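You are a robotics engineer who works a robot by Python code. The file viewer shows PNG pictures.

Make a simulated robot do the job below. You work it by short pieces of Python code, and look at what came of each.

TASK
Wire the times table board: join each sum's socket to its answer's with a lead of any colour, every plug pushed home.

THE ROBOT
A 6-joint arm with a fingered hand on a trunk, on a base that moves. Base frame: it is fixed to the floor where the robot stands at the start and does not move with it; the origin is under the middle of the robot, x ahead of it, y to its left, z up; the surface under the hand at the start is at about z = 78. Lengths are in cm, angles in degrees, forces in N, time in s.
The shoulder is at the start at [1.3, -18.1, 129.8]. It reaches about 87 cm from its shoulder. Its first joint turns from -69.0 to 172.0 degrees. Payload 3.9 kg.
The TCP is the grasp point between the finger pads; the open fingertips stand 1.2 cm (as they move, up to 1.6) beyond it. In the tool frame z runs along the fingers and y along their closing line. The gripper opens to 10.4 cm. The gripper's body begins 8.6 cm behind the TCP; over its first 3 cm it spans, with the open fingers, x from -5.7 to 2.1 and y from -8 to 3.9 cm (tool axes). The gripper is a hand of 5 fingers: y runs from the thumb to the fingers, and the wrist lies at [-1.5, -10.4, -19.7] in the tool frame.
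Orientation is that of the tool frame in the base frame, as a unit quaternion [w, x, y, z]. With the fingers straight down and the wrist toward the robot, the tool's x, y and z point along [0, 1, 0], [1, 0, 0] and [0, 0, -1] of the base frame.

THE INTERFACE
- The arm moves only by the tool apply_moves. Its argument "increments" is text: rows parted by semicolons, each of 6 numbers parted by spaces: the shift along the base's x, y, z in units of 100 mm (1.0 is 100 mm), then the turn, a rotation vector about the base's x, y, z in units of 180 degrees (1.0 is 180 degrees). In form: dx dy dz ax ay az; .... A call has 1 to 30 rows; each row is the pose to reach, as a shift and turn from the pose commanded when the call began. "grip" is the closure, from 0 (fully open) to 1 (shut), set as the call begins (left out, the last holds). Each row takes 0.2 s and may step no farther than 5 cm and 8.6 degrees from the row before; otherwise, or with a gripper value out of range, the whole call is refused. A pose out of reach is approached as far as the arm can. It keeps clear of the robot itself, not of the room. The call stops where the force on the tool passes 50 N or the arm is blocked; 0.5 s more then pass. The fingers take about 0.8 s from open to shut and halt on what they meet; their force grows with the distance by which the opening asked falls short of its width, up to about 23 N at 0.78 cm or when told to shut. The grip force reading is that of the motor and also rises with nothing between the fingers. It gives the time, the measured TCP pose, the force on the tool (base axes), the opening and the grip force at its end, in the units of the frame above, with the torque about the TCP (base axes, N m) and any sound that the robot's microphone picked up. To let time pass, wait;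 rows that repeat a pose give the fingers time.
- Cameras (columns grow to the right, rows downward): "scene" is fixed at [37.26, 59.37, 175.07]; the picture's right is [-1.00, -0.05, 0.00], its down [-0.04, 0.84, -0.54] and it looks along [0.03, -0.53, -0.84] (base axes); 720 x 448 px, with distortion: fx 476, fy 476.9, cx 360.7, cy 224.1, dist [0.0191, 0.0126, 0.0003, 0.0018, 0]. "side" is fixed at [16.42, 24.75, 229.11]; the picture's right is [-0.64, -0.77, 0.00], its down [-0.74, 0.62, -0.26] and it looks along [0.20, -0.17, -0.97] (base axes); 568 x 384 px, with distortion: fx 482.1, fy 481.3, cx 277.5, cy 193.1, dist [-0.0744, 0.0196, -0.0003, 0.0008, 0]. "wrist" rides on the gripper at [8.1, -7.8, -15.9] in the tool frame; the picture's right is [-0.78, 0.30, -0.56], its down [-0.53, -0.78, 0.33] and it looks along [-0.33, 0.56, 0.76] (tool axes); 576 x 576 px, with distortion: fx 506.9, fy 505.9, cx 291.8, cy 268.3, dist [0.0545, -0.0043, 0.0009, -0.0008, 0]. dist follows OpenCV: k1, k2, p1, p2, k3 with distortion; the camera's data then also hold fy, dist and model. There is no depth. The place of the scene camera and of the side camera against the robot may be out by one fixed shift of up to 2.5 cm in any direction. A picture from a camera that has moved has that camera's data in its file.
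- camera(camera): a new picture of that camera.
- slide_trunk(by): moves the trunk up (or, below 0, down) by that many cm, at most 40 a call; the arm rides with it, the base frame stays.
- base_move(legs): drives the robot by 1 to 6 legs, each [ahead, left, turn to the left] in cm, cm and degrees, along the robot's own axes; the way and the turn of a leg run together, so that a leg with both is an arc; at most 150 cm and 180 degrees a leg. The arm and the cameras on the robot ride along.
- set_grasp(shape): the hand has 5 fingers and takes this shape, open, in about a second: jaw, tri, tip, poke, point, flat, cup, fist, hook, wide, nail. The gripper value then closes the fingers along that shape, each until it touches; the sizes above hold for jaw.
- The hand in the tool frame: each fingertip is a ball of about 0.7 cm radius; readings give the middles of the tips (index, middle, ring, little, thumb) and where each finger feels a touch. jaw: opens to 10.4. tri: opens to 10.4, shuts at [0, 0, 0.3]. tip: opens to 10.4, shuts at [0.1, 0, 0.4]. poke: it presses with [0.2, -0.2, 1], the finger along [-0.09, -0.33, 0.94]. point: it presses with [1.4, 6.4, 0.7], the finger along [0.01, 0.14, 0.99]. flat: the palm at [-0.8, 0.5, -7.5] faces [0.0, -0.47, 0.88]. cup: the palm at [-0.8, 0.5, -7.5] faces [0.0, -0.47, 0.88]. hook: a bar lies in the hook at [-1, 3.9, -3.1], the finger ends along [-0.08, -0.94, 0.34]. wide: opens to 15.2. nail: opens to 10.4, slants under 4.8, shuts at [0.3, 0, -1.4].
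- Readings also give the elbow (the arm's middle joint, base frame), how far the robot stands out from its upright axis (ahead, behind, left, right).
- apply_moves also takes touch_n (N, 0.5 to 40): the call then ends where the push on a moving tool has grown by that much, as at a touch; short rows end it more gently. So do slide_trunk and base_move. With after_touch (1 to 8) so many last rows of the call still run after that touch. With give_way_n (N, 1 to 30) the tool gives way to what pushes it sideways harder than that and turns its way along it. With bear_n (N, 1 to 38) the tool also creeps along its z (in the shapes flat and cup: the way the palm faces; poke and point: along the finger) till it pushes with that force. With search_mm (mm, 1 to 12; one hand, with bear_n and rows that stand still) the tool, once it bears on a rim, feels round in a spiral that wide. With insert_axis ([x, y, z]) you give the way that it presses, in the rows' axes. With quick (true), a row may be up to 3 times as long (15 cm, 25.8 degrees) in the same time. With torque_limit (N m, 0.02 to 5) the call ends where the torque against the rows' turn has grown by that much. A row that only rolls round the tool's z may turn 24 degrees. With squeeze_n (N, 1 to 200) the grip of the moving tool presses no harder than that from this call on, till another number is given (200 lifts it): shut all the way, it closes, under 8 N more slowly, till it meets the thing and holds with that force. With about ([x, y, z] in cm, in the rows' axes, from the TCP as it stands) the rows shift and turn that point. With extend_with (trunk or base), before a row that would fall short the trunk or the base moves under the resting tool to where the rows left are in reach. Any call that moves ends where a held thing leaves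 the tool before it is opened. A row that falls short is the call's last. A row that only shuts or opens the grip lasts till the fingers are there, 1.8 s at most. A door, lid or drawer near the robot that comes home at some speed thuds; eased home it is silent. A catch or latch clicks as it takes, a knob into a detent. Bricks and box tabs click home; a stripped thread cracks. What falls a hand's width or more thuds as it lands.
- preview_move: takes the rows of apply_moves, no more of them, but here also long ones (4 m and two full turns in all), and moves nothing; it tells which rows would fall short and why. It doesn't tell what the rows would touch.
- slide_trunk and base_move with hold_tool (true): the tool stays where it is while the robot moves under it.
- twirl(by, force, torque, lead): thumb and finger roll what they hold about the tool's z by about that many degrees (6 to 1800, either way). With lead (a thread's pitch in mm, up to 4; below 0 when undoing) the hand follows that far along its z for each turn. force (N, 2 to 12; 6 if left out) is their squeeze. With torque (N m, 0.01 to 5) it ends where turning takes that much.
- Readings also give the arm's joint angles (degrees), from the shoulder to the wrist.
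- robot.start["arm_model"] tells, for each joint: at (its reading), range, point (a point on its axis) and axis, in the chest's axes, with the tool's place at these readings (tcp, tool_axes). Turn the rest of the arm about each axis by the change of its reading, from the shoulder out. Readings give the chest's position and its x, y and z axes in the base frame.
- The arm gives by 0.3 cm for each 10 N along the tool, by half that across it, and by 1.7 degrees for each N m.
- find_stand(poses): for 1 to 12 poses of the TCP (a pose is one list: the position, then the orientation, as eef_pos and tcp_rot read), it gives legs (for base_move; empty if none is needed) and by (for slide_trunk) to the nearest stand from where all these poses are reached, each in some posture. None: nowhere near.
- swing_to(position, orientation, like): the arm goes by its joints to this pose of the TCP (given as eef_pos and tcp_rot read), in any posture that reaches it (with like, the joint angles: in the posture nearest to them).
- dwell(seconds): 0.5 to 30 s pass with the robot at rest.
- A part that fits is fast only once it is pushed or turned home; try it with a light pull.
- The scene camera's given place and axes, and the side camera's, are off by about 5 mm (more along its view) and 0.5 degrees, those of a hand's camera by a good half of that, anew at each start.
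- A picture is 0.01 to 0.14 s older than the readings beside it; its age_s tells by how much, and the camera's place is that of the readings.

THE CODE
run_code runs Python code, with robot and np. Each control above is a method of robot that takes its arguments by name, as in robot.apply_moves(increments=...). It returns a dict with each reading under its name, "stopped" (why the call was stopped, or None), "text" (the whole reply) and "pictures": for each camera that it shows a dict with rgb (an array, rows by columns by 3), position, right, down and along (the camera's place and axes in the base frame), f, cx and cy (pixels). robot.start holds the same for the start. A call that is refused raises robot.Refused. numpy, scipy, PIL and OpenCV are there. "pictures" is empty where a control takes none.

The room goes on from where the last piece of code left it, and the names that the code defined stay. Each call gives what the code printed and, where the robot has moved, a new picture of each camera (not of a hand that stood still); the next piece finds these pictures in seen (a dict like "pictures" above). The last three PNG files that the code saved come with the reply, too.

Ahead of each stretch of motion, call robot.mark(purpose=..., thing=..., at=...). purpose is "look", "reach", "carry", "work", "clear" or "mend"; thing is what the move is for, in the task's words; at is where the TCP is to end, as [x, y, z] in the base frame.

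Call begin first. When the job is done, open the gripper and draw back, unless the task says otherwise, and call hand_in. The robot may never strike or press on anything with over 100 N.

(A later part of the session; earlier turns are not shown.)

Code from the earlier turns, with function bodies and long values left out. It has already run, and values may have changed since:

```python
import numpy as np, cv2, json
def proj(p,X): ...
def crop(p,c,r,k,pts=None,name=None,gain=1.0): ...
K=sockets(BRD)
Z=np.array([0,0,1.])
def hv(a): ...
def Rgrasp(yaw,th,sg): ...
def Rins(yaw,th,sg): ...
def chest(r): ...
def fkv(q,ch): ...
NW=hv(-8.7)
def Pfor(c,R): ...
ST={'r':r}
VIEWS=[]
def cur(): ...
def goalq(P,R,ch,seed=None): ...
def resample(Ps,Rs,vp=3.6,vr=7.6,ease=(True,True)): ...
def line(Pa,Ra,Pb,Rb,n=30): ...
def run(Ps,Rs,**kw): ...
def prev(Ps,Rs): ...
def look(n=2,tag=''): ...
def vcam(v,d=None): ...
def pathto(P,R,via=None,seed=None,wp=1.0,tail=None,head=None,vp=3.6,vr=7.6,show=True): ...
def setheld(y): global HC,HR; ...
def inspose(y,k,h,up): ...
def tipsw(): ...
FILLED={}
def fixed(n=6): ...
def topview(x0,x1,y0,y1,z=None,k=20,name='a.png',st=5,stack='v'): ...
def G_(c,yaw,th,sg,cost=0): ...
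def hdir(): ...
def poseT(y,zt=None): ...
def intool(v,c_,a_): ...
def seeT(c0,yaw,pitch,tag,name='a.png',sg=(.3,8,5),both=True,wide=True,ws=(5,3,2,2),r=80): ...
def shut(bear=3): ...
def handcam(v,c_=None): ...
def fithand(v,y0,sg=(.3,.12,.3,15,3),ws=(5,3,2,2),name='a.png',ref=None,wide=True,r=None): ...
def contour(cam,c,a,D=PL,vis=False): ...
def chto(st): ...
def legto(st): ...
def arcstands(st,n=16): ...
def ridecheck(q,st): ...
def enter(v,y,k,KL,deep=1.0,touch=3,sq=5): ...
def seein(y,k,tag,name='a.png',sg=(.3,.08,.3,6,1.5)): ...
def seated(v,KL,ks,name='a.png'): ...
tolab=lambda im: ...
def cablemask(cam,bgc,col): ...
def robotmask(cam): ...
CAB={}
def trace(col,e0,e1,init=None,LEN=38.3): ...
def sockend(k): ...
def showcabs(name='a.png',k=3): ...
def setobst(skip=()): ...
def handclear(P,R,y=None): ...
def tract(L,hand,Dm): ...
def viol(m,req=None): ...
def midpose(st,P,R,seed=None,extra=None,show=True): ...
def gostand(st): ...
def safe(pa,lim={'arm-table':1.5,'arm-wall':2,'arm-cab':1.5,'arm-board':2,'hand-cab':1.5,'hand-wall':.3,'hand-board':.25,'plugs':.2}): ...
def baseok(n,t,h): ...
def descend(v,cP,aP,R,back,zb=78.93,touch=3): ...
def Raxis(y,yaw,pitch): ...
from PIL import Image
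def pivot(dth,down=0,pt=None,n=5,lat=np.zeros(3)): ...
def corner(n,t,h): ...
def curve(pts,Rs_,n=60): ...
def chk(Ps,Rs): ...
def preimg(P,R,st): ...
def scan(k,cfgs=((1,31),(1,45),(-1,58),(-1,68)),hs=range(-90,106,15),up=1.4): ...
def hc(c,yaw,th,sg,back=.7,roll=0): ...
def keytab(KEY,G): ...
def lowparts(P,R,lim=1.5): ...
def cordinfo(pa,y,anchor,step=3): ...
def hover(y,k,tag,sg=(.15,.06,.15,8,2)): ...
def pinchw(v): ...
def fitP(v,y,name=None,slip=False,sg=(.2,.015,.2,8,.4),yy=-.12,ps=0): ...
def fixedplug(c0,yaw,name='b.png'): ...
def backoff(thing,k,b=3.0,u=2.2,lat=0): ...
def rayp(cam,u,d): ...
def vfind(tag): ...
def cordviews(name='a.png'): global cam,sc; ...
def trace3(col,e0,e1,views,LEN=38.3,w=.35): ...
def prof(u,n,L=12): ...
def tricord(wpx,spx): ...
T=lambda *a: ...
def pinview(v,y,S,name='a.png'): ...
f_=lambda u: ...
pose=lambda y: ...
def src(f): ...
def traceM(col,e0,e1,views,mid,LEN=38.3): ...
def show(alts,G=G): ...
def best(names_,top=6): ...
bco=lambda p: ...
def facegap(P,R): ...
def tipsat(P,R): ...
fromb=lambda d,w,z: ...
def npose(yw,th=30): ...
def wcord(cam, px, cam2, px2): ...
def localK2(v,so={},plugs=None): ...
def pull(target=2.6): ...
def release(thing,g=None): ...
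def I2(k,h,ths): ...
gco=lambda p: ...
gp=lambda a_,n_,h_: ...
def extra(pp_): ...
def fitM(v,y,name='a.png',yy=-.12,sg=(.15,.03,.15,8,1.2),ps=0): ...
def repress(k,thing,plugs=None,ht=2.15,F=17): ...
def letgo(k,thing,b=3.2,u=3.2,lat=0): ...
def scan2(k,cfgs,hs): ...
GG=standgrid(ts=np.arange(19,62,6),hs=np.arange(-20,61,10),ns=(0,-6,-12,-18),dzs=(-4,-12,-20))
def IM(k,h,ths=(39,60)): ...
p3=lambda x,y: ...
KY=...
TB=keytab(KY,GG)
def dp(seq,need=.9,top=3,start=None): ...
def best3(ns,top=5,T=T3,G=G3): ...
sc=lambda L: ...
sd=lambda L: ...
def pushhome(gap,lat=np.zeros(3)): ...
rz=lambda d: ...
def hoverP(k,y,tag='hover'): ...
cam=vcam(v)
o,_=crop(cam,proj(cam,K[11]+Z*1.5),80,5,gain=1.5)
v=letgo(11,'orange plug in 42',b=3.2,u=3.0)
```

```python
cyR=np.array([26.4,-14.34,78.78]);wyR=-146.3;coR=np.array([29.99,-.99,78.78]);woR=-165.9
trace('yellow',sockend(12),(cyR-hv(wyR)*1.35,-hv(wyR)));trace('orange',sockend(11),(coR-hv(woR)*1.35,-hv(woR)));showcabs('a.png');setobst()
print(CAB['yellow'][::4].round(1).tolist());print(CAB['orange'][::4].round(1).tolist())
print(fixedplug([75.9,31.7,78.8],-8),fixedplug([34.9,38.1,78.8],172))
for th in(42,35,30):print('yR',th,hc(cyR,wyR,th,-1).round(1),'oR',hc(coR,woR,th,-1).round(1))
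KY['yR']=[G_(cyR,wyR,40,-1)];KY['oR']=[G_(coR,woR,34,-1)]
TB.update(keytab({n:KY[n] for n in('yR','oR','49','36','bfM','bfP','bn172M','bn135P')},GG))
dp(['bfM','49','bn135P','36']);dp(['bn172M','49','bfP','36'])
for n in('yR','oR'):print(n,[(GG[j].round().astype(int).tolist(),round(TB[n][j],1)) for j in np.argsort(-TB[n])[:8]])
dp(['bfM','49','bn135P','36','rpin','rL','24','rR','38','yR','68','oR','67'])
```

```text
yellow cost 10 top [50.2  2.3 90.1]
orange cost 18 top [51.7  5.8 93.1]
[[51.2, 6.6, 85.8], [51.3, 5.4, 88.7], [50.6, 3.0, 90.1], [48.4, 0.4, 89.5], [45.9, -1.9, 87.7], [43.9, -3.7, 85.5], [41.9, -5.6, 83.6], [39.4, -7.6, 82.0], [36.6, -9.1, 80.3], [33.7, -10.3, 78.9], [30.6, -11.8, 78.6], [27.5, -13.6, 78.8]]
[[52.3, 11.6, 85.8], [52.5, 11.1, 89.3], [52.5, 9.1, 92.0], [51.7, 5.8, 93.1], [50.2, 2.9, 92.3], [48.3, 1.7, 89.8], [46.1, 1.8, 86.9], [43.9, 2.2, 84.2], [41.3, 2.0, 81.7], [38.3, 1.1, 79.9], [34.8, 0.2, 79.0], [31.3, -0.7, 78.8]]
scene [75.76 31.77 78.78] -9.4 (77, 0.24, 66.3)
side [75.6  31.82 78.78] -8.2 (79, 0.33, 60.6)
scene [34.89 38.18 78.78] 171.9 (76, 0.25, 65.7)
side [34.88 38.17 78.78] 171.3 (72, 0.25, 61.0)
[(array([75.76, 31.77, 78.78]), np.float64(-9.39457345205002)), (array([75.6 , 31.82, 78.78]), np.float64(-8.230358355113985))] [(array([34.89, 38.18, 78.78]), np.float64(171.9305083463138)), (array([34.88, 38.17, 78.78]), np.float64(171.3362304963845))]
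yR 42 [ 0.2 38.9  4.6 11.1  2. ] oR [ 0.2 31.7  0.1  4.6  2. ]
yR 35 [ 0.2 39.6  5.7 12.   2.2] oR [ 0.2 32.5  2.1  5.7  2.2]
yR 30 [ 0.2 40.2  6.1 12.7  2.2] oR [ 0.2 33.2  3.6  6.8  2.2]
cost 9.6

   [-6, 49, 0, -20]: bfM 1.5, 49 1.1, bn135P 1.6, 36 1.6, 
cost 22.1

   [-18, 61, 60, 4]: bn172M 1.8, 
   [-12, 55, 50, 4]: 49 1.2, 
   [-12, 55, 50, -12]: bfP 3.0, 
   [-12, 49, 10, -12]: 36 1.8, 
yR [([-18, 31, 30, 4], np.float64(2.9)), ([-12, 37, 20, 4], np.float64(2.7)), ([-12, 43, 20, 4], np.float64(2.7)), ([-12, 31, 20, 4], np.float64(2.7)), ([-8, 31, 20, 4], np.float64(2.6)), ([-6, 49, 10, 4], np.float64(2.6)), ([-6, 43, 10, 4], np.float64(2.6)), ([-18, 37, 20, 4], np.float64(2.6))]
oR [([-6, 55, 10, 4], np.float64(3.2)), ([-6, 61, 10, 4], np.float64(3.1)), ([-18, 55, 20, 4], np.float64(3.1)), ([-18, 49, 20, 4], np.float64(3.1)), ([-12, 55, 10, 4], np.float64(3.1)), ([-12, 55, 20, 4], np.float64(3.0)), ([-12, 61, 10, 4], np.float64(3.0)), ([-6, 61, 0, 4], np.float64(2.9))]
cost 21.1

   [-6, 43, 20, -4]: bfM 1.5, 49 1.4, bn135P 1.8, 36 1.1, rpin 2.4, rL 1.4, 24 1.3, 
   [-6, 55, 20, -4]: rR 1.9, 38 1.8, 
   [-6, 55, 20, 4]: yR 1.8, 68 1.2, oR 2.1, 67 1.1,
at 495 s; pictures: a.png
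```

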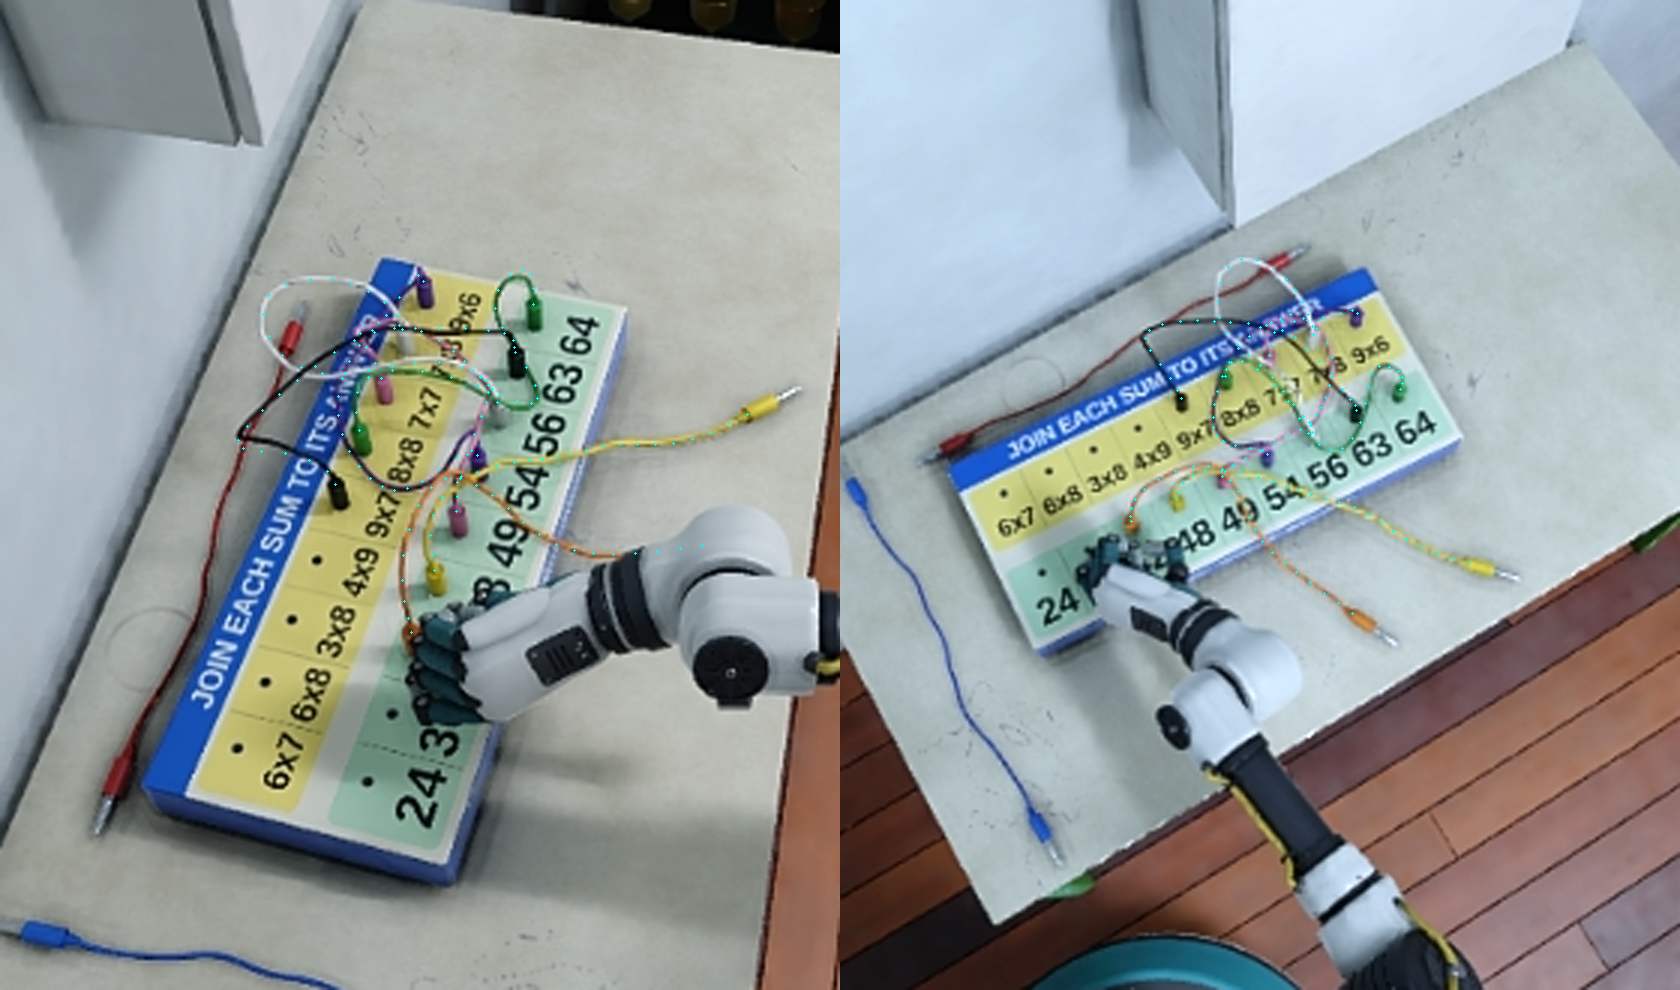

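```python
cB=np.array([75.68,31.8,78.78]);wB=-8.8
for th,up in((39,8),(39,5),(39,4),(50,4),(60,4),(60,1.6)):
    print(th,up,[(h,handclear(Pfor(K[3]+Z*up,Rins(h,th,-1)),Rins(h,th,-1))[2:].round(1).tolist()) for h in(-20,-30,-40,-50,-60)])
print([(th,hc(cB,wB,th,-1).round(1).tolist()) for th in(35,42,48,52)])
G3=np.array([[n,t,h,z] for n in(-6,-8.5) for t in(40,43,46,49) for h in(5,10,15,20,25) for z in(-4,-8,-12)]);G3=G3[[baseok(*g[:3]) for g in G3]]
nm_=('bfM','49','bn135P','36','rpin','rL','24')
T3=keytab({n:KY[n] for n in nm_},G3);s=np.min(list(T3.values()),0)
for j in np.argsort(-s)[:12]:print(G3[j].round(1),[round(float(T3[n][j]),1) for n in T3])
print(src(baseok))
```

```text
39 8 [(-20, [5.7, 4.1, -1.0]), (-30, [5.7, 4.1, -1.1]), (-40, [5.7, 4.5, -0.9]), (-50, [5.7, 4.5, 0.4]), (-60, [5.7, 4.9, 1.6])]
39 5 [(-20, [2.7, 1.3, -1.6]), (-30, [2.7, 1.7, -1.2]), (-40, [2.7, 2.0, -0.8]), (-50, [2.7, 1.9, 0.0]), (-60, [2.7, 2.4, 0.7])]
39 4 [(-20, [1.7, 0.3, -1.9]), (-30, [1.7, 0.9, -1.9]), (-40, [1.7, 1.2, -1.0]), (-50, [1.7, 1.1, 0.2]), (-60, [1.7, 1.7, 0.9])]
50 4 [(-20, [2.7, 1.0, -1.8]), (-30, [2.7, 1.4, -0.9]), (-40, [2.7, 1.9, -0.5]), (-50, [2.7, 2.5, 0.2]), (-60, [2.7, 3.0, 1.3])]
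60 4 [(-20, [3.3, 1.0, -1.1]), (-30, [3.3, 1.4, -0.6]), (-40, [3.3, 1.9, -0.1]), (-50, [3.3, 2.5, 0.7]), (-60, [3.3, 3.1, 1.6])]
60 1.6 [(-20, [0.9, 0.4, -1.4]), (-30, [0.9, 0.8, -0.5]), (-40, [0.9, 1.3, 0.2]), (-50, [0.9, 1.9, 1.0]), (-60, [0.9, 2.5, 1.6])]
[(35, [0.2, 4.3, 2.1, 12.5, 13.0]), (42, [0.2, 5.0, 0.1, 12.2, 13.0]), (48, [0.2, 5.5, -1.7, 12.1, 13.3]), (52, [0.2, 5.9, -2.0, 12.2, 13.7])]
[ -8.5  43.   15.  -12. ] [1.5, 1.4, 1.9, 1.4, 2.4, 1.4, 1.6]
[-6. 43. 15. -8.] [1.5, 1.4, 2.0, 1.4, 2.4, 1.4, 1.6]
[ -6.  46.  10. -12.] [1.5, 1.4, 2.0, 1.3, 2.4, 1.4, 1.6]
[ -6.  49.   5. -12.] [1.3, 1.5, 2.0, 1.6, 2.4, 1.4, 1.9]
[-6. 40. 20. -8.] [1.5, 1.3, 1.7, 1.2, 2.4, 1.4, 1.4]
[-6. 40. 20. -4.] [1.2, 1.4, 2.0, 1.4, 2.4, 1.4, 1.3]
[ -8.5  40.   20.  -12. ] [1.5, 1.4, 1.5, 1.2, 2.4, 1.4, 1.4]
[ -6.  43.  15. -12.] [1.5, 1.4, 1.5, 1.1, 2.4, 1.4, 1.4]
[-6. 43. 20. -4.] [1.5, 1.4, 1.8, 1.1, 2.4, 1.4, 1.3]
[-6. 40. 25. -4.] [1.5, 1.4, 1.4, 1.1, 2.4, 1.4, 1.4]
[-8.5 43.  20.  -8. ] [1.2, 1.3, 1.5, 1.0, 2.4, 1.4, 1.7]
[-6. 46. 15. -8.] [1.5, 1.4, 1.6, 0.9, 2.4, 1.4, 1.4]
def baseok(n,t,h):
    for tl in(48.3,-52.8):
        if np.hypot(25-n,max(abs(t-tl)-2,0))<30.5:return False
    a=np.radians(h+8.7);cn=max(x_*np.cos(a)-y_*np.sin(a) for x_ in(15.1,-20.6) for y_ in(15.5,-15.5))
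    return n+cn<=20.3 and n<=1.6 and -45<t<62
at 495 s; pictures: none, as the robot has not moved
```

```python
G3=np.array([[n,t,h,z] for n in(-6,-8.5,-11) for t in(40,43,46,49,52,55) for h in(5,10,15,20,25,30) for z in(-2,-6,-10)]);G3=G3[[baseok(*g[:3]) for g in G3]]
KK={'bf':[G_(cB,wB,38,-1)],'h35':[IM(3,-35,(42,60))],'h42':[IM(3,-42,(42,60))],'h50':[IM(3,-50,(42,60))],'bn':KY['bn135P'],'36':KY['36'],'rL':KY['rL'],'24':KY['24']}
T3=keytab(KK,G3)
for hh in('h35','h42','h50'):
    s=np.min([T3[n] for n in('bf',hh,'bn','36','rL','24')],0);print(hh)
    for j in np.argsort(-s)[:5]:print('  ',G3[j].round(1),[round(float(T3[n][j]),1) for n in T3])
s=np.min([T3[n] for n in('bf','h50')],0)
for j in np.argsort(-s)[:5]:print('  ',G3[j].round(1),[round(float(T3[n][j]),1) for n in T3])
```

```text
h35
   [ -6.  46.  10. -10.] [1.7, 1.7, 1.7, 1.8, 2.0, 1.5, 1.4, 1.7]
   [-6. 40. 20. -6.] [1.8, 1.7, 1.7, 1.5, 2.0, 1.3, 1.4, 1.5]
   [ -8.5  40.   20.  -10. ] [1.5, 1.7, 1.7, 1.4, 1.7, 1.3, 1.4, 1.5]
   [ -6.  43.  15. -10.] [1.8, 1.7, 1.7, 1.6, 1.8, 1.2, 1.4, 1.5]
   [-6. 40. 25. -2.] [1.2, 1.7, 1.3, 0.4, 1.8, 1.2, 1.4, 1.3]
h42
   [ -6.  46.  10. -10.] [1.7, 1.7, 1.7, 1.8, 2.0, 1.5, 1.4, 1.7]
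   [-6. 40. 20. -6.] [1.8, 1.7, 1.7, 1.5, 2.0, 1.3, 1.4, 1.5]
   [ -8.5  40.   20.  -10. ] [1.5, 1.7, 1.7, 1.4, 1.7, 1.3, 1.4, 1.5]
   [ -6.  43.  15. -10.] [1.8, 1.7, 1.7, 1.6, 1.8, 1.2, 1.4, 1.5]
   [-6. 40. 25. -2.] [1.2, 1.7, 1.3, 0.4, 1.8, 1.2, 1.4, 1.3]
h50
   [ -6.  46.  10. -10.] [1.7, 1.7, 1.7, 1.8, 2.0, 1.5, 1.4, 1.7]
   [-6. 40. 20. -6.] [1.8, 1.7, 1.7, 1.5, 2.0, 1.3, 1.4, 1.5]
   [ -8.5  40.   20.  -10. ] [1.5, 1.7, 1.7, 1.4, 1.7, 1.3, 1.4, 1.5]
   [ -6.  43.  15. -10.] [1.8, 1.7, 1.7, 1.6, 1.8, 1.2, 1.4, 1.5]
   [ -6.  49.  10. -10.] [1.8, 1.7, 1.7, 1.8, 1.9, 1.0, 1.4, 1.5]
   [ -6.  55.  20. -10.] [1.8, 1.7, 1.7, 1.8, -9.0, -9.0, 1.4, -9.0]
   [ -8.5  46.   20.  -10. ] [1.8, 1.7, 1.7, 1.8, 0.5, -9.0, 1.4, 1.2]
   [ -8.5  55.   25.  -10. ] [1.8, 1.7, 1.7, 1.8, -9.0, -9.0, 1.4, -9.0]
   [ -8.5  49.   20.  -10. ] [1.8, 1.7, 1.7, 1.8, 0.2, -9.0, 1.4, 0.7]
   [ -8.5  52.   20.  -10. ] [1.8, 1.7, 1.7, 1.8, -9.0, -9.0, 1.4, -9.0]
at 495 s; pictures: none, as the robot has not moved
```

```python
print(sorted(set(tuple(np.round(v_['st']).astype(int).tolist()) for v_ in VIEWS if 'st' in v_)))
G3=np.array([[-6.3,42,16,-7],[-6.3,43,15,-8],[-6.3,44.5,12,-9],[-6.3,41,18,-6.5]])
T3=keytab(KK,G3)
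for j in range(len(G3)):print('  ',G3[j].round(1),baseok(*G3[j][:3]),[round(float(T3[n][j]),1) for n in T3])
st=(-6.3,42,16,-7)
Rg=Rgrasp(wB,38,-1);Pg=Pfor(cB-hv(wB)*.65+Z*3.15,Rg)
mp,q1=midpose(st,Pg,Rg);print(mp,legto(st))
if mp is not None:
    pa=pathto(mp[0],mp[1],seed=mp[2],head=-hdir()*1+Z*1.5);print(safe(pa))
```

```text
[(-15, 36, 20, 0), (-11, 56, 0, 4), (-9, 28, 4, -5), (-8, 31, 20, 4), (-6, 15, 40, 0), (-3, -5, 15, 0), (0, 0, 0, 0), (0, 0, 42, 0), (1, 0, 20, 0)]
   [-6.3 42.  16.  -7. ] True [1.3, 1.7, 1.7, 1.8, 2.0, 1.5, 1.4, 1.5]
   [-6.3 43.  15.  -8. ] True [1.8, 1.7, 1.7, 1.8, 2.0, 1.4, 1.4, 1.6]
   [-6.3 44.5 12.  -9. ] True [1.2, 1.6, 1.7, 1.8, 2.0, 1.5, 1.4, 1.7]
   [-6.3 41.  18.  -6.5] True [1.7, 1.7, 1.7, 1.6, 2.0, 1.4, 1.4, 1.5]
mid final [ 46.  13.  45.  44. -52. -99.] q1 [ 46.  13.  45.  44. -52. -99.] cost 12.3
ride: arm-table 12.3, arm-wall 10.5, arm-cab 25.2, arm-board 7.4, hand-table 3.2, hand-wall 4.6, hand-cab 31.0, hand-board 4.3, self 6.5, plugs 12.1, joint 36.1, -j6 52.3, elbow 45.0, det 21.0 | base ok True max n -6.3 [[67.7, 26.3, 91.6], [72.1, 28.8, 91.6], [76.1, 31.8, 91.6]] [76.1 31.8 80.9]
(array([67.74, 26.29, 91.62]), array([[-0.72,  0.42,  0.56],
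       [ 0.33,  0.91, -0.26],
       [-0.62, -0.  , -0.79]]), array([ 46.48,  13.13,  45.  ,  43.55, -52.33, -99.17])) [0.47, -14.99, 15.8]
q0 [ -3.  33.  90.  54. -20. -94.] q1 [ 46.  13.  45.  44. -52. -99.]
arm-table 15.2, arm-wall 19.7, arm-cab 25.5, arm-board 13.1, hand-table 9.2, hand-wall 11.7, hand-cab 29.5, hand-board 5.3, self 4.9, plugs 3.4, joint 36.1, -j6 20.1, elbow 45.0, det 12.3
[[49.9, 13.3, 88.5], [52.2, 14.9, 88.8], [54.5, 16.5, 89.2], [56.8, 18.1, 89.6], [59.1, 19.8, 90.0], [61.4, 21.4, 90.3], [63.7, 23.0, 90.6], [65.9, 24.6, 91.0]]
10 rows; preview: every row is in reach
True
at 495 s; pictures: scene, wrist, side
```

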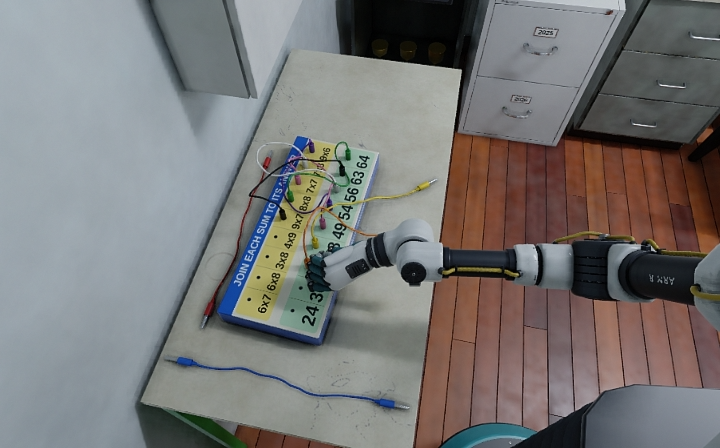

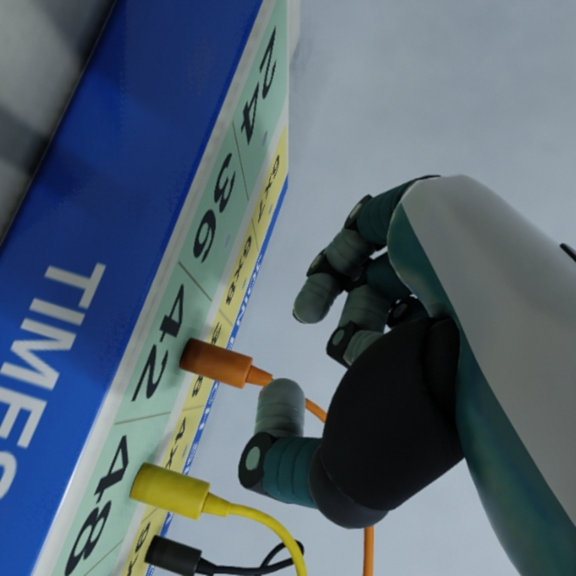

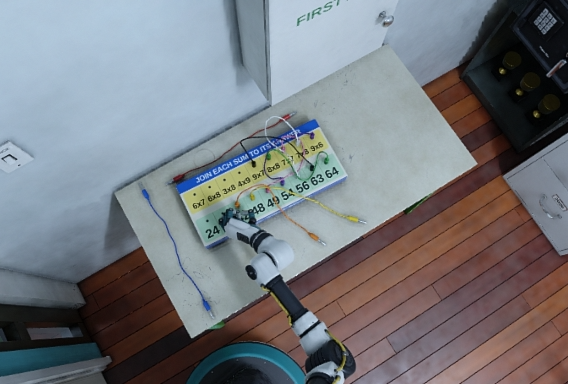

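```python
st=(-6.3,42.6,15.5,-7.7)
ch2,Rz_,t_=chto(st);Pr=Pg-NW*3+Z*2.5;q1=goalq(Pr,Rg,ch2,q1);pm,Rm,_,_=fkv(q1[None],chest(ST['r']));print(pm,q1.round());ridecheck(q1,st)
pa=pathto(pm[0],Rm[0],seed=q1,via=[[53,19,91]]);ok=safe(pa);print(np.array([handclear(p,R) for p,R in zip(*pa)]).round(1).tolist())
```

```text
[[65.03 27.58 94.82]] [ 37.  14.  66.  39. -61. -89.]
ride: arm-table 25.3, arm-wall 13.5, arm-cab 25.9, arm-board 21.2, hand-table 17.1, hand-wall 7.6, hand-cab 32.0, hand-board 12.2, self 4.8, plugs 16.7 | base ok True max n -6.3 [[65.0, 27.6, 94.8], [67.9, 28.9, 94.8], [70.6, 30.5, 94.8], [73.1, 32.3, 94.8]]
q0 [  -0.   32.   85.   61.  -20. -102.] q1 [ 37.  14.  66.  39. -61. -89.]
arm-table 13.4, arm-wall 22.6, arm-cab 27.0, arm-board 11.9, hand-table 7.7, hand-wall 14.6, hand-cab 31.2, hand-board 3.8, self 4.3, plugs 2.9, joint 36.5, -j6 20.0, elbow 66.1, det 12.5
[[50.8, 12.7, 87.0], [51.6, 15.2, 88.5], [52.5, 17.5, 90.0], [53.7, 19.6, 91.2], [55.2, 21.4, 92.1], [57.3, 23.2, 93.0], [59.7, 24.8, 93.7], [62.5, 26.2, 94.2]]
9 rows; preview: every row is in reach
[[8.6, 27.2, 4.4, 2.9, 2.8], [10.6, 27.0, 5.7, 4.0, 3.6], [12.5, 26.3, 7.5, 6.1, 4.9], [14.0, 24.8, 8.9, 8.2, 7.0], [15.1, 22.4, 10.1, 10.7, 9.5], [15.9, 19.5, 10.9, 13.2, 12.1], [16.5, 17.0, 11.5, 15.4, 14.4], [16.9, 15.4, 11.9, 16.9, 15.9], [17.1, 14.6, 12.2, 17.7, 16.7]]
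at 495 s; pictures: scene, wrist, side
```

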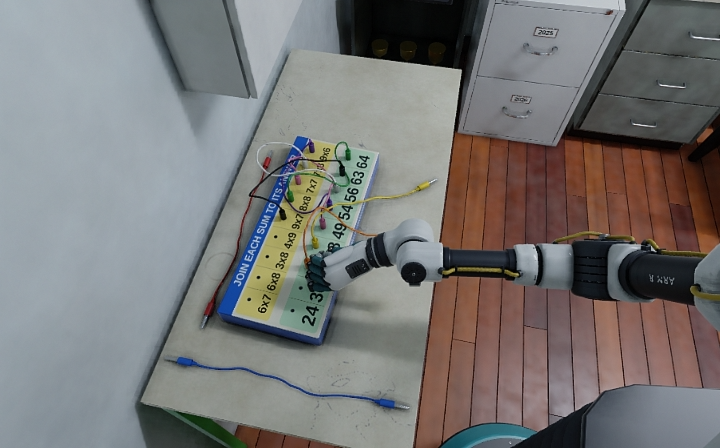

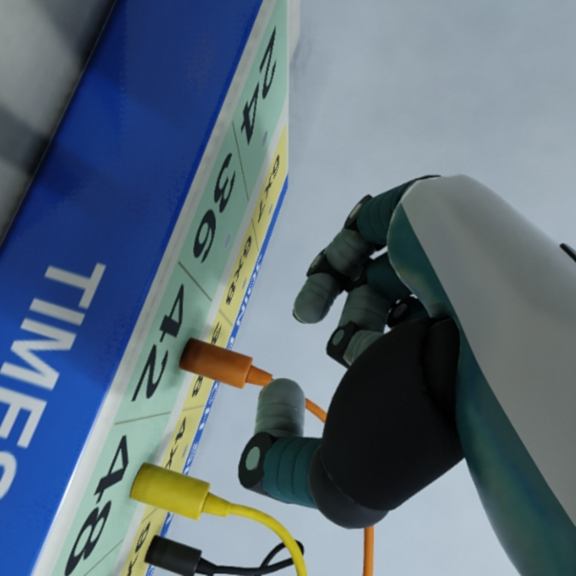

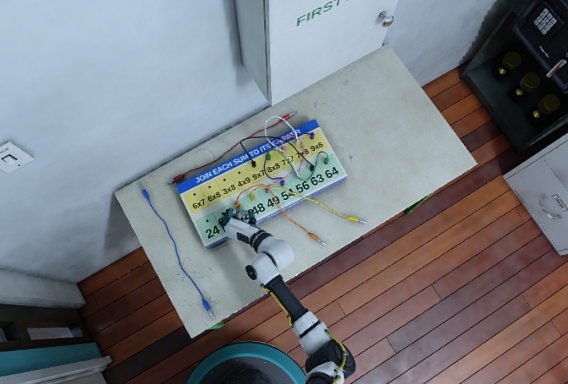

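```python
robot.mark(purpose='reach',thing='far plug of the blue lead',at=Pg.round(1).tolist())
rr=run(*pa)
if not rr['stopped']:
    rr=gostand(st)
    if not rr['stopped']:
        Pa,Ra=cur();pa=resample(*line(Pa,Ra,Pg,Rg),vp=1.5);chk(*pa);print(prev(*pa));print(ST['r']['chest position'],chest(ST['r'])[1].round(3))
```

```text
t 497.3 stop None P [65.02, 27.56, 94.88] F [0.6, -0.1, 0.1] T [-0.02, 0.0, -0.01] w 2.44 0.1 q [ 37.  13.  67.  39. -61. -88.]
    joints allow a turn about the tool's z of : [60.0, -60.0]
    stops so far : 1
t 499.0 stop None P [72.93, 32.55, 95.0] F [0.3, 1.0, 0.1] T [-0.04, -0.01, 0.0] w 2.44 0.0 q [ 37.  13.  67.  39. -62. -88.]
    stops so far : 1
t 501.0 stop None P [72.92, 32.2, 83.47] F [0.1, 0.7, -0.2] T [0.01, -0.01, -0.02] w 2.44 0.0 q [ 37.  14.  73.  39. -63. -86.]
    stops so far : 1
stand [-6.42 42.45 15.1  -7.89]
arm-table 12.3, arm-wall 10.5, arm-cab 28.4, arm-board 7.4, hand-table 3.2, hand-wall 4.6, hand-cab 36.6, hand-board 4.3, self 5.1, plugs 11.8, joint 37.0, -j6 56.3, elbow 54.5, det 26.9
hand [ 3.18  4.56  4.26 12.81 12.94] q end [ 45.  14.  54.  43. -56. -95.]
6 rows; preview: every row is in reach
every row is in reach
[-1.13, 42.57, 121.81] [[ 0.96 -0.26  0.05]
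 [ 0.26  0.96  0.01]
 [-0.05  0.    1.  ]]
at 501 s; pictures: scene, wrist, side
```

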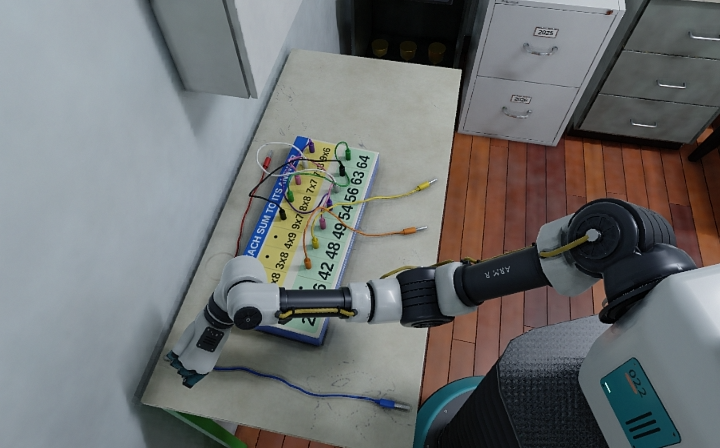

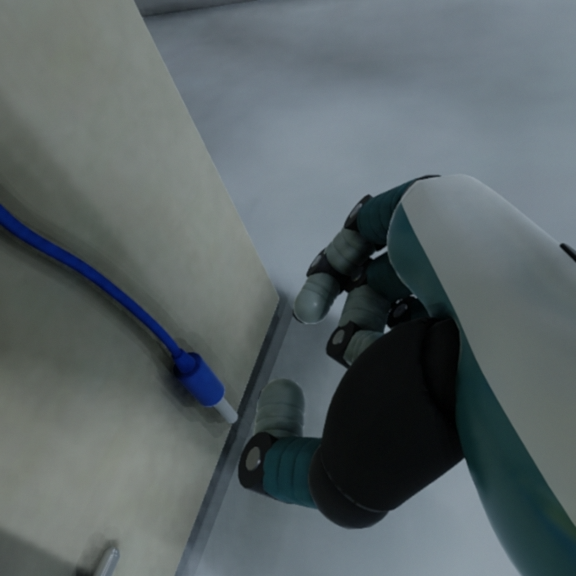

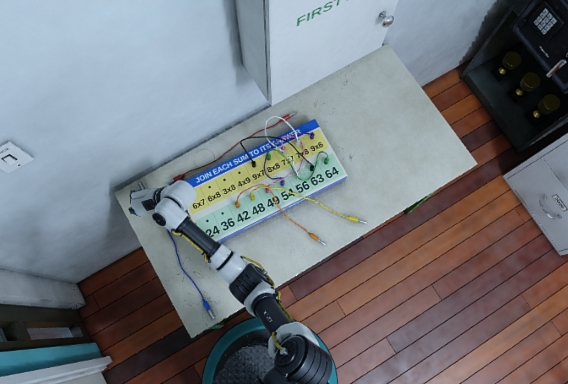

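```python
c1,a1,yT1=seeT(cB,wB,0,'blue far A',name='b.png',r=55)
rr=run(*pa)
c2,a2,yT=seeT(c1,yT1[2],0,'blue far pre',r=55)
```

```text
blue far A plug [75.56 31.55 78.8 ] yaw -9.3 pitch -0.9 (74, 0.26, 60.9) in tool [  0.92  -0.22   5.42 143.13  -0.54]
t 502.7 stop None P [76.06, 31.96, 80.81] F [-0.6, 0.5, -0.1] T [0.02, -0.02, -0.04] w 2.44 0.0 q [ 45.  14.  55.  42. -56. -95.]
    joints allow a turn about the tool's z of : [50.0, -30.0]
    stops so far : 1
blue far pre plug [75.74 31.59 78.8 ] yaw -9.9 pitch -1.3 (68, 0.22, 53.0) in tool [  1.75  -0.35   1.4  143.15  -1.13]
at 503 s; pictures: scene, wrist, side, b.png, a.png
```

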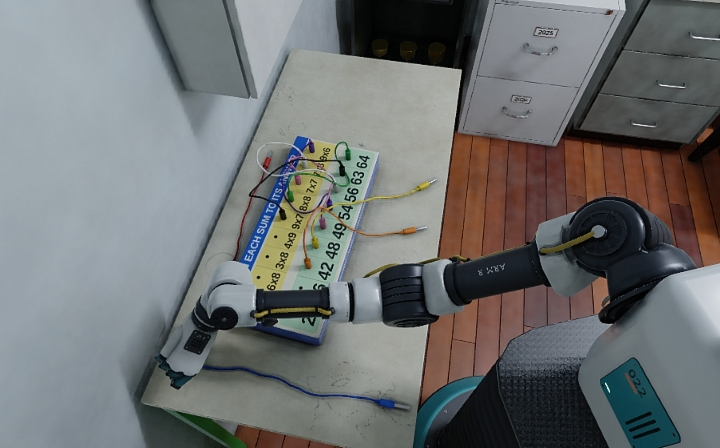

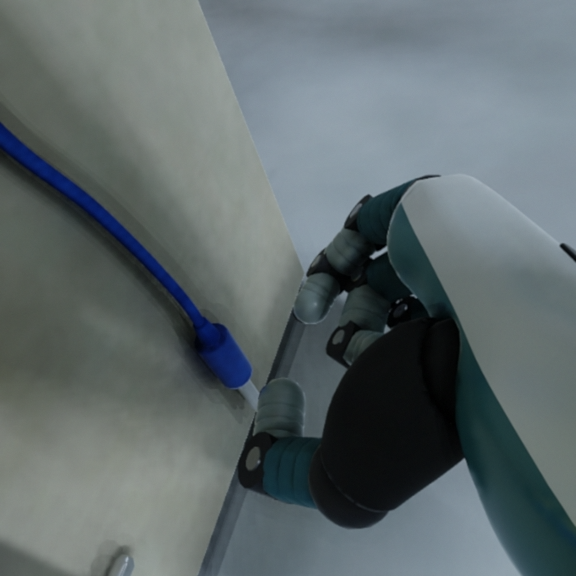

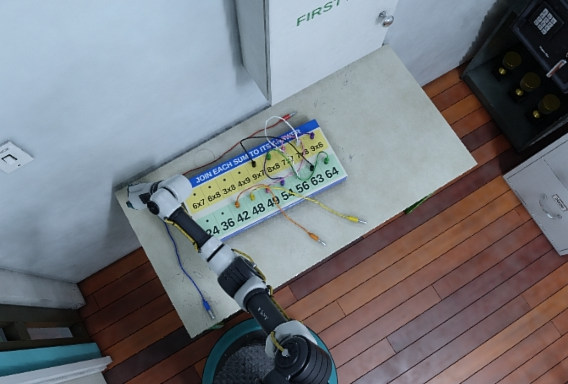

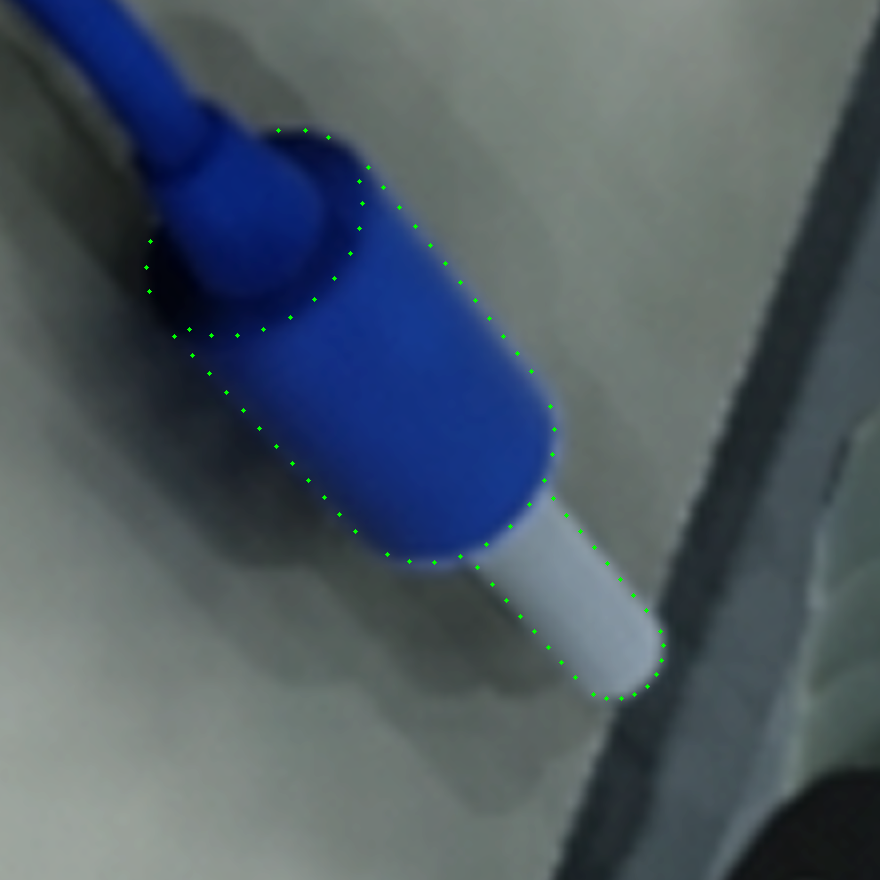

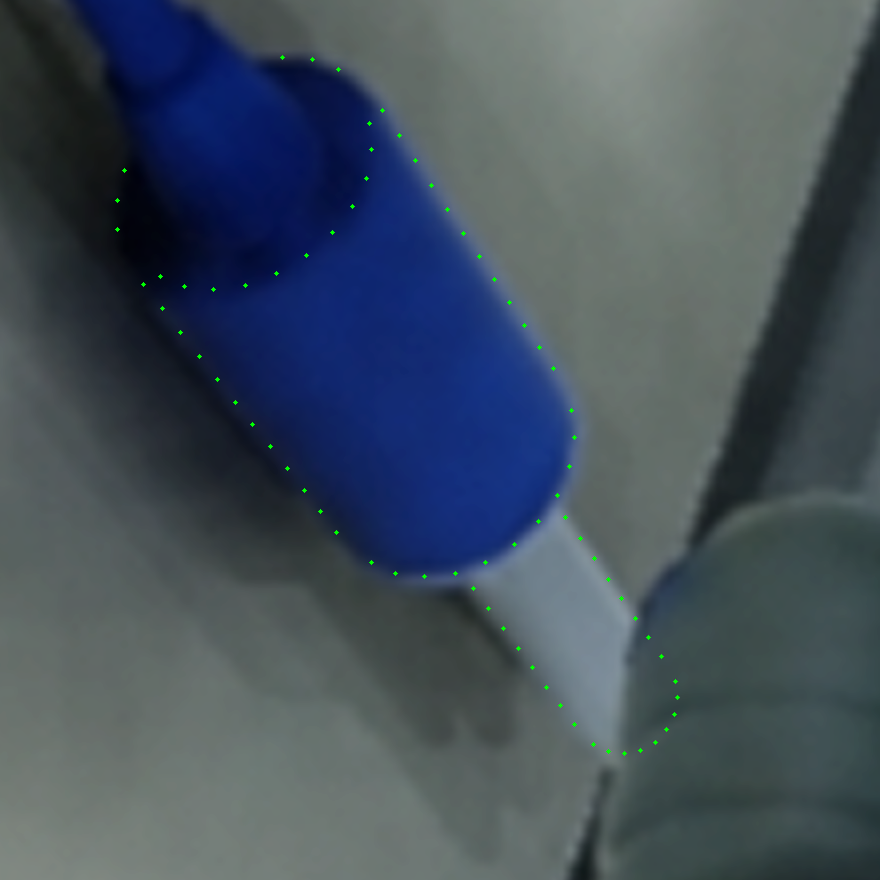

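```python
v=VIEWS[-1];c2[0]=75.68;R=Rgrasp(yT[2],38,-1)
rr=descend(v,c2,hv(yT[2]),R,.62)
if not rr['stopped'] or abs(tipsw()[0][2]-78.9)<.3:
    shut();v=look(2,'blue far held');y0=intool(v,c2,a2);t_=ST['r']['touch'];ym=(t_[0][1]+t_[4][1])/2;print(y0,ym)
    y=fitM(v,y0,'a.png',yy=ym);setheld(y)
```

```text
clear [ 0.18  4.48  1.27 12.4  13.06]
t 505.1 stop None P [75.99, 31.65, 77.91] F [0.3, 0.9, 1.4] T [0.03, 0.01, 0.03] w 2.44 0.1 q [ 45.  13.  49.  43. -52. -98.]
    touch : [[0.59, 1.45, -0.64], None, None, None, None]
    joints allow a turn about the tool's z of : [50.0, -20.0]
    stops so far : 1
target [76.1  31.62 77.93] tips [[75.31, 33.75, 78.84], [74.63, 29.95, 78.94]]
t 506.8 stop None P [75.98, 31.67, 77.91] F [-0.1, 0.4, 2.6] T [0.03, 0.03, -0.01] w 1.12 5.5 q [ 45.  13.  49.  43. -52. -98.]
    mean force : [0.39, 1.09, 3.05]
    touch : [[0.43, 0.64, -1.1], None, None, None, [0.35, -0.77, -1.33]]
    joints allow a turn about the tool's z of : [50.0, -20.0]
    stops so far : 1
[0.38, 1.08, -1.49] [0.25, -1.41, -1.61] [[74.96163962684851, 32.94442414486117, 78.84256916600842], [74.57055836741225, 30.48611292531971, 79.0300828892244]]
[ -0.3   -0.    -0.84 143.2   -0.13] -0.065
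in hand [ -0.15  -0.05  -0.99 142.11  -0.61] (35, 0.28, 24.7) tip [-3.58 -0.09  1.69]
at 507 s; pictures: scene, wrist, side, a.png
```

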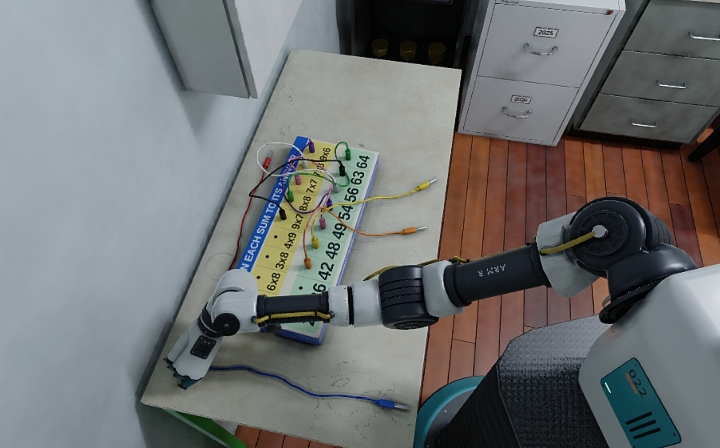

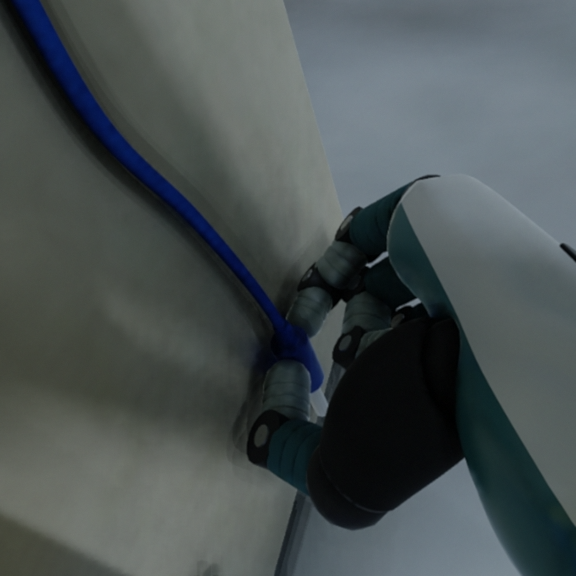

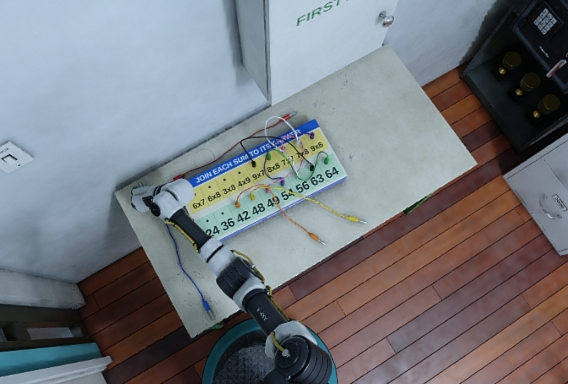

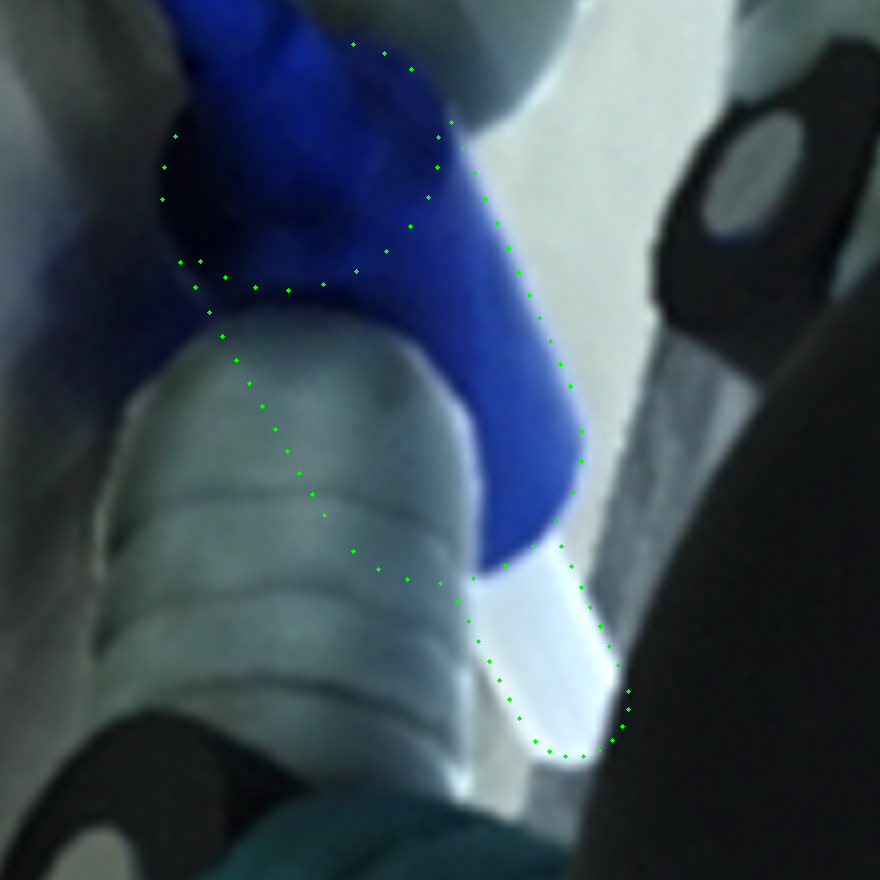

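```python
yh=y.copy()
Ph,Rh=inspose(yh,3,-45,1.5)
pa=pathto(Ph,Rh,head=Z*3-NW*.5,tail=Z*2.5,via=[[68,27,93],[63,15,95]],seed=[30,15,60,-40,-80,150]);print(safe(pa));cordinfo(pa,yh,np.array([38,37,79.]),2)
for th,up in((38,5.1),(45,4.6),(60,1.6)):
    R_=Rins(-45,th,-1);P_=Pfor(K[3]+Z*up,R_);print(th,goalq(P_,R_,chest(ST['r']),ST['qs'][-1]).round(),handclear(P_,R_).round(1))
```

```text
q0 [ 43.  14.  58.  41. -57. -93.] q1 [  31.   17.   68.  -47. -101.  152.]
arm-table 9.4, arm-wall 11.2, arm-cab 27.0, arm-board 7.4, hand-table 3.0, hand-wall 2.6, hand-cab 18.9, hand-board 4.0, self 2.9, plugs 1.0, joint 14.4, -j6 56.5, elbow 57.9, det 28.3
[[75.5, 31.7, 80.9], [73.6, 31.0, 86.1], [71.0, 29.4, 90.4], [68.4, 26.5, 93.1], [66.3, 22.5, 94.4], [64.5, 17.7, 94.9], [63.3, 12.7, 94.6], [62.4, 8.0, 93.1]]
33 rows; preview: would fall short: row 25, 26, 27, 28, 29, 30 (row 25: joint 5 at its end (1 is at the shoulder); short by 0.4 cm and 117.0 degrees; another posture of the arm reaches the last pose; with extend_with the robot looks for a place from which the rows are in reach)
False
[75.8 31.7 79.2] exit [-0.98  0.18 -0.  ] d 38 anchor in tool [ 0.79 -0.03 -0.61] [ 1.4  4.8  2.5 12.5 13. ]
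[74.9 31.5 83.1] exit [-0.95  0.31  0.06] d 37 anchor in tool [ 0.87 -0.16 -0.47] [ 5.4  5.2  4.9 15.3 15.1]
[73.5 31.  86.5] exit [-0.84  0.51  0.17] d 37 anchor in tool [ 0.88 -0.38 -0.29] [ 8.7  6.   6.1 19.5 18.6]
[71.9 30.1 89.2] exit [-0.69  0.67  0.26] d 36 anchor in tool [ 0.8  -0.58 -0.13] [11.4  7.2  7.7 20.2 18.7]
[70.3 28.8 91.3] exit [-0.51  0.78  0.36] d 35 anchor in tool [ 0.67 -0.74  0.  ] [13.4  7.9  9.1 20.3 18.5]
[68.9 27.2 92.7] exit [-0.31  0.83  0.45] d 35 anchor in tool [ 0.51 -0.86  0.1 ] [14.8  8.2 10.1 19.3 18.1]
[67.6 25.3 93.6] exit [-0.11  0.83  0.54] d 35 anchor in tool [ 0.32 -0.93  0.16] [15.7  8.7 10.8 18.3 17.5]
[66.5 23.1 94.3] exit [0.07 0.78 0.62] d 35 anchor in tool [ 0.13 -0.97  0.18] [16.3  9.5 11.3 17.3 15.7]
[65.6 20.8 94.7] exit [0.22 0.68 0.69] d 36 anchor in tool [-0.06 -0.98  0.18] [16.8 10.5 11.7 15.7 13.3]
[64.7 18.3 94.9] exit [0.33 0.56 0.76] d 36 anchor in tool [-0.25 -0.96  0.13] [17.  11.8 12.  13.9 10.9]
[64.  15.7 95. ] exit [0.39 0.42 0.82] d 37 anchor in tool [-0.42 -0.9   0.06] [17.  13.3 12.  12.3  8.7]
[63.4 13.2 94.7] exit [0.39 0.28 0.88] d 38 anchor in tool [-0.58 -0.81 -0.04] [16.8 14.6 11.8 10.8  6.7]
[62.9 10.7 94.2] exit [0.34 0.15 0.93] d 39 anchor in tool [-0.71 -0.68 -0.16] [16.2 15.6 11.2  9.4  4.9]
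[62.5  8.3 93.2] exit [0.25 0.06 0.97] d 40 anchor in tool [-0.8  -0.52 -0.3 ] [15.3 15.5 10.2  7.9  3.4]
[61.9  5.9 92.1] exit [0.13 0.   0.99] d 41 anchor in tool [-0.83 -0.34 -0.44] [13.4 14.8  8.3  6.6  1.8]
[61.1  3.9 91. ] exit [ 0. -0.  1.] d 42 anchor in tool [-0.8  -0.18 -0.57] [11.6 14.6  6.6  5.2  0.1]
[61.   3.8 88.5] exit [-0. -0.  1.] d 42 anchor in tool [-0.77 -0.18 -0.62] [ 9.  14.6  4.   2.8 -0.7]
38 [ 30.  16.  63. -46. -97. 157.] [ 7.7 14.5  2.7  1.8 -0.2]
45 [  32.   17.   63.  -41. -100.  152.] [ 7.9 14.4  2.9  2.4 -0.2]
60 [  37.   18.   55.  -30. -103.  144.] [ 5.9 10.6  0.9  1.6  0.6]
at 507 s; pictures: scene, wrist, side
```

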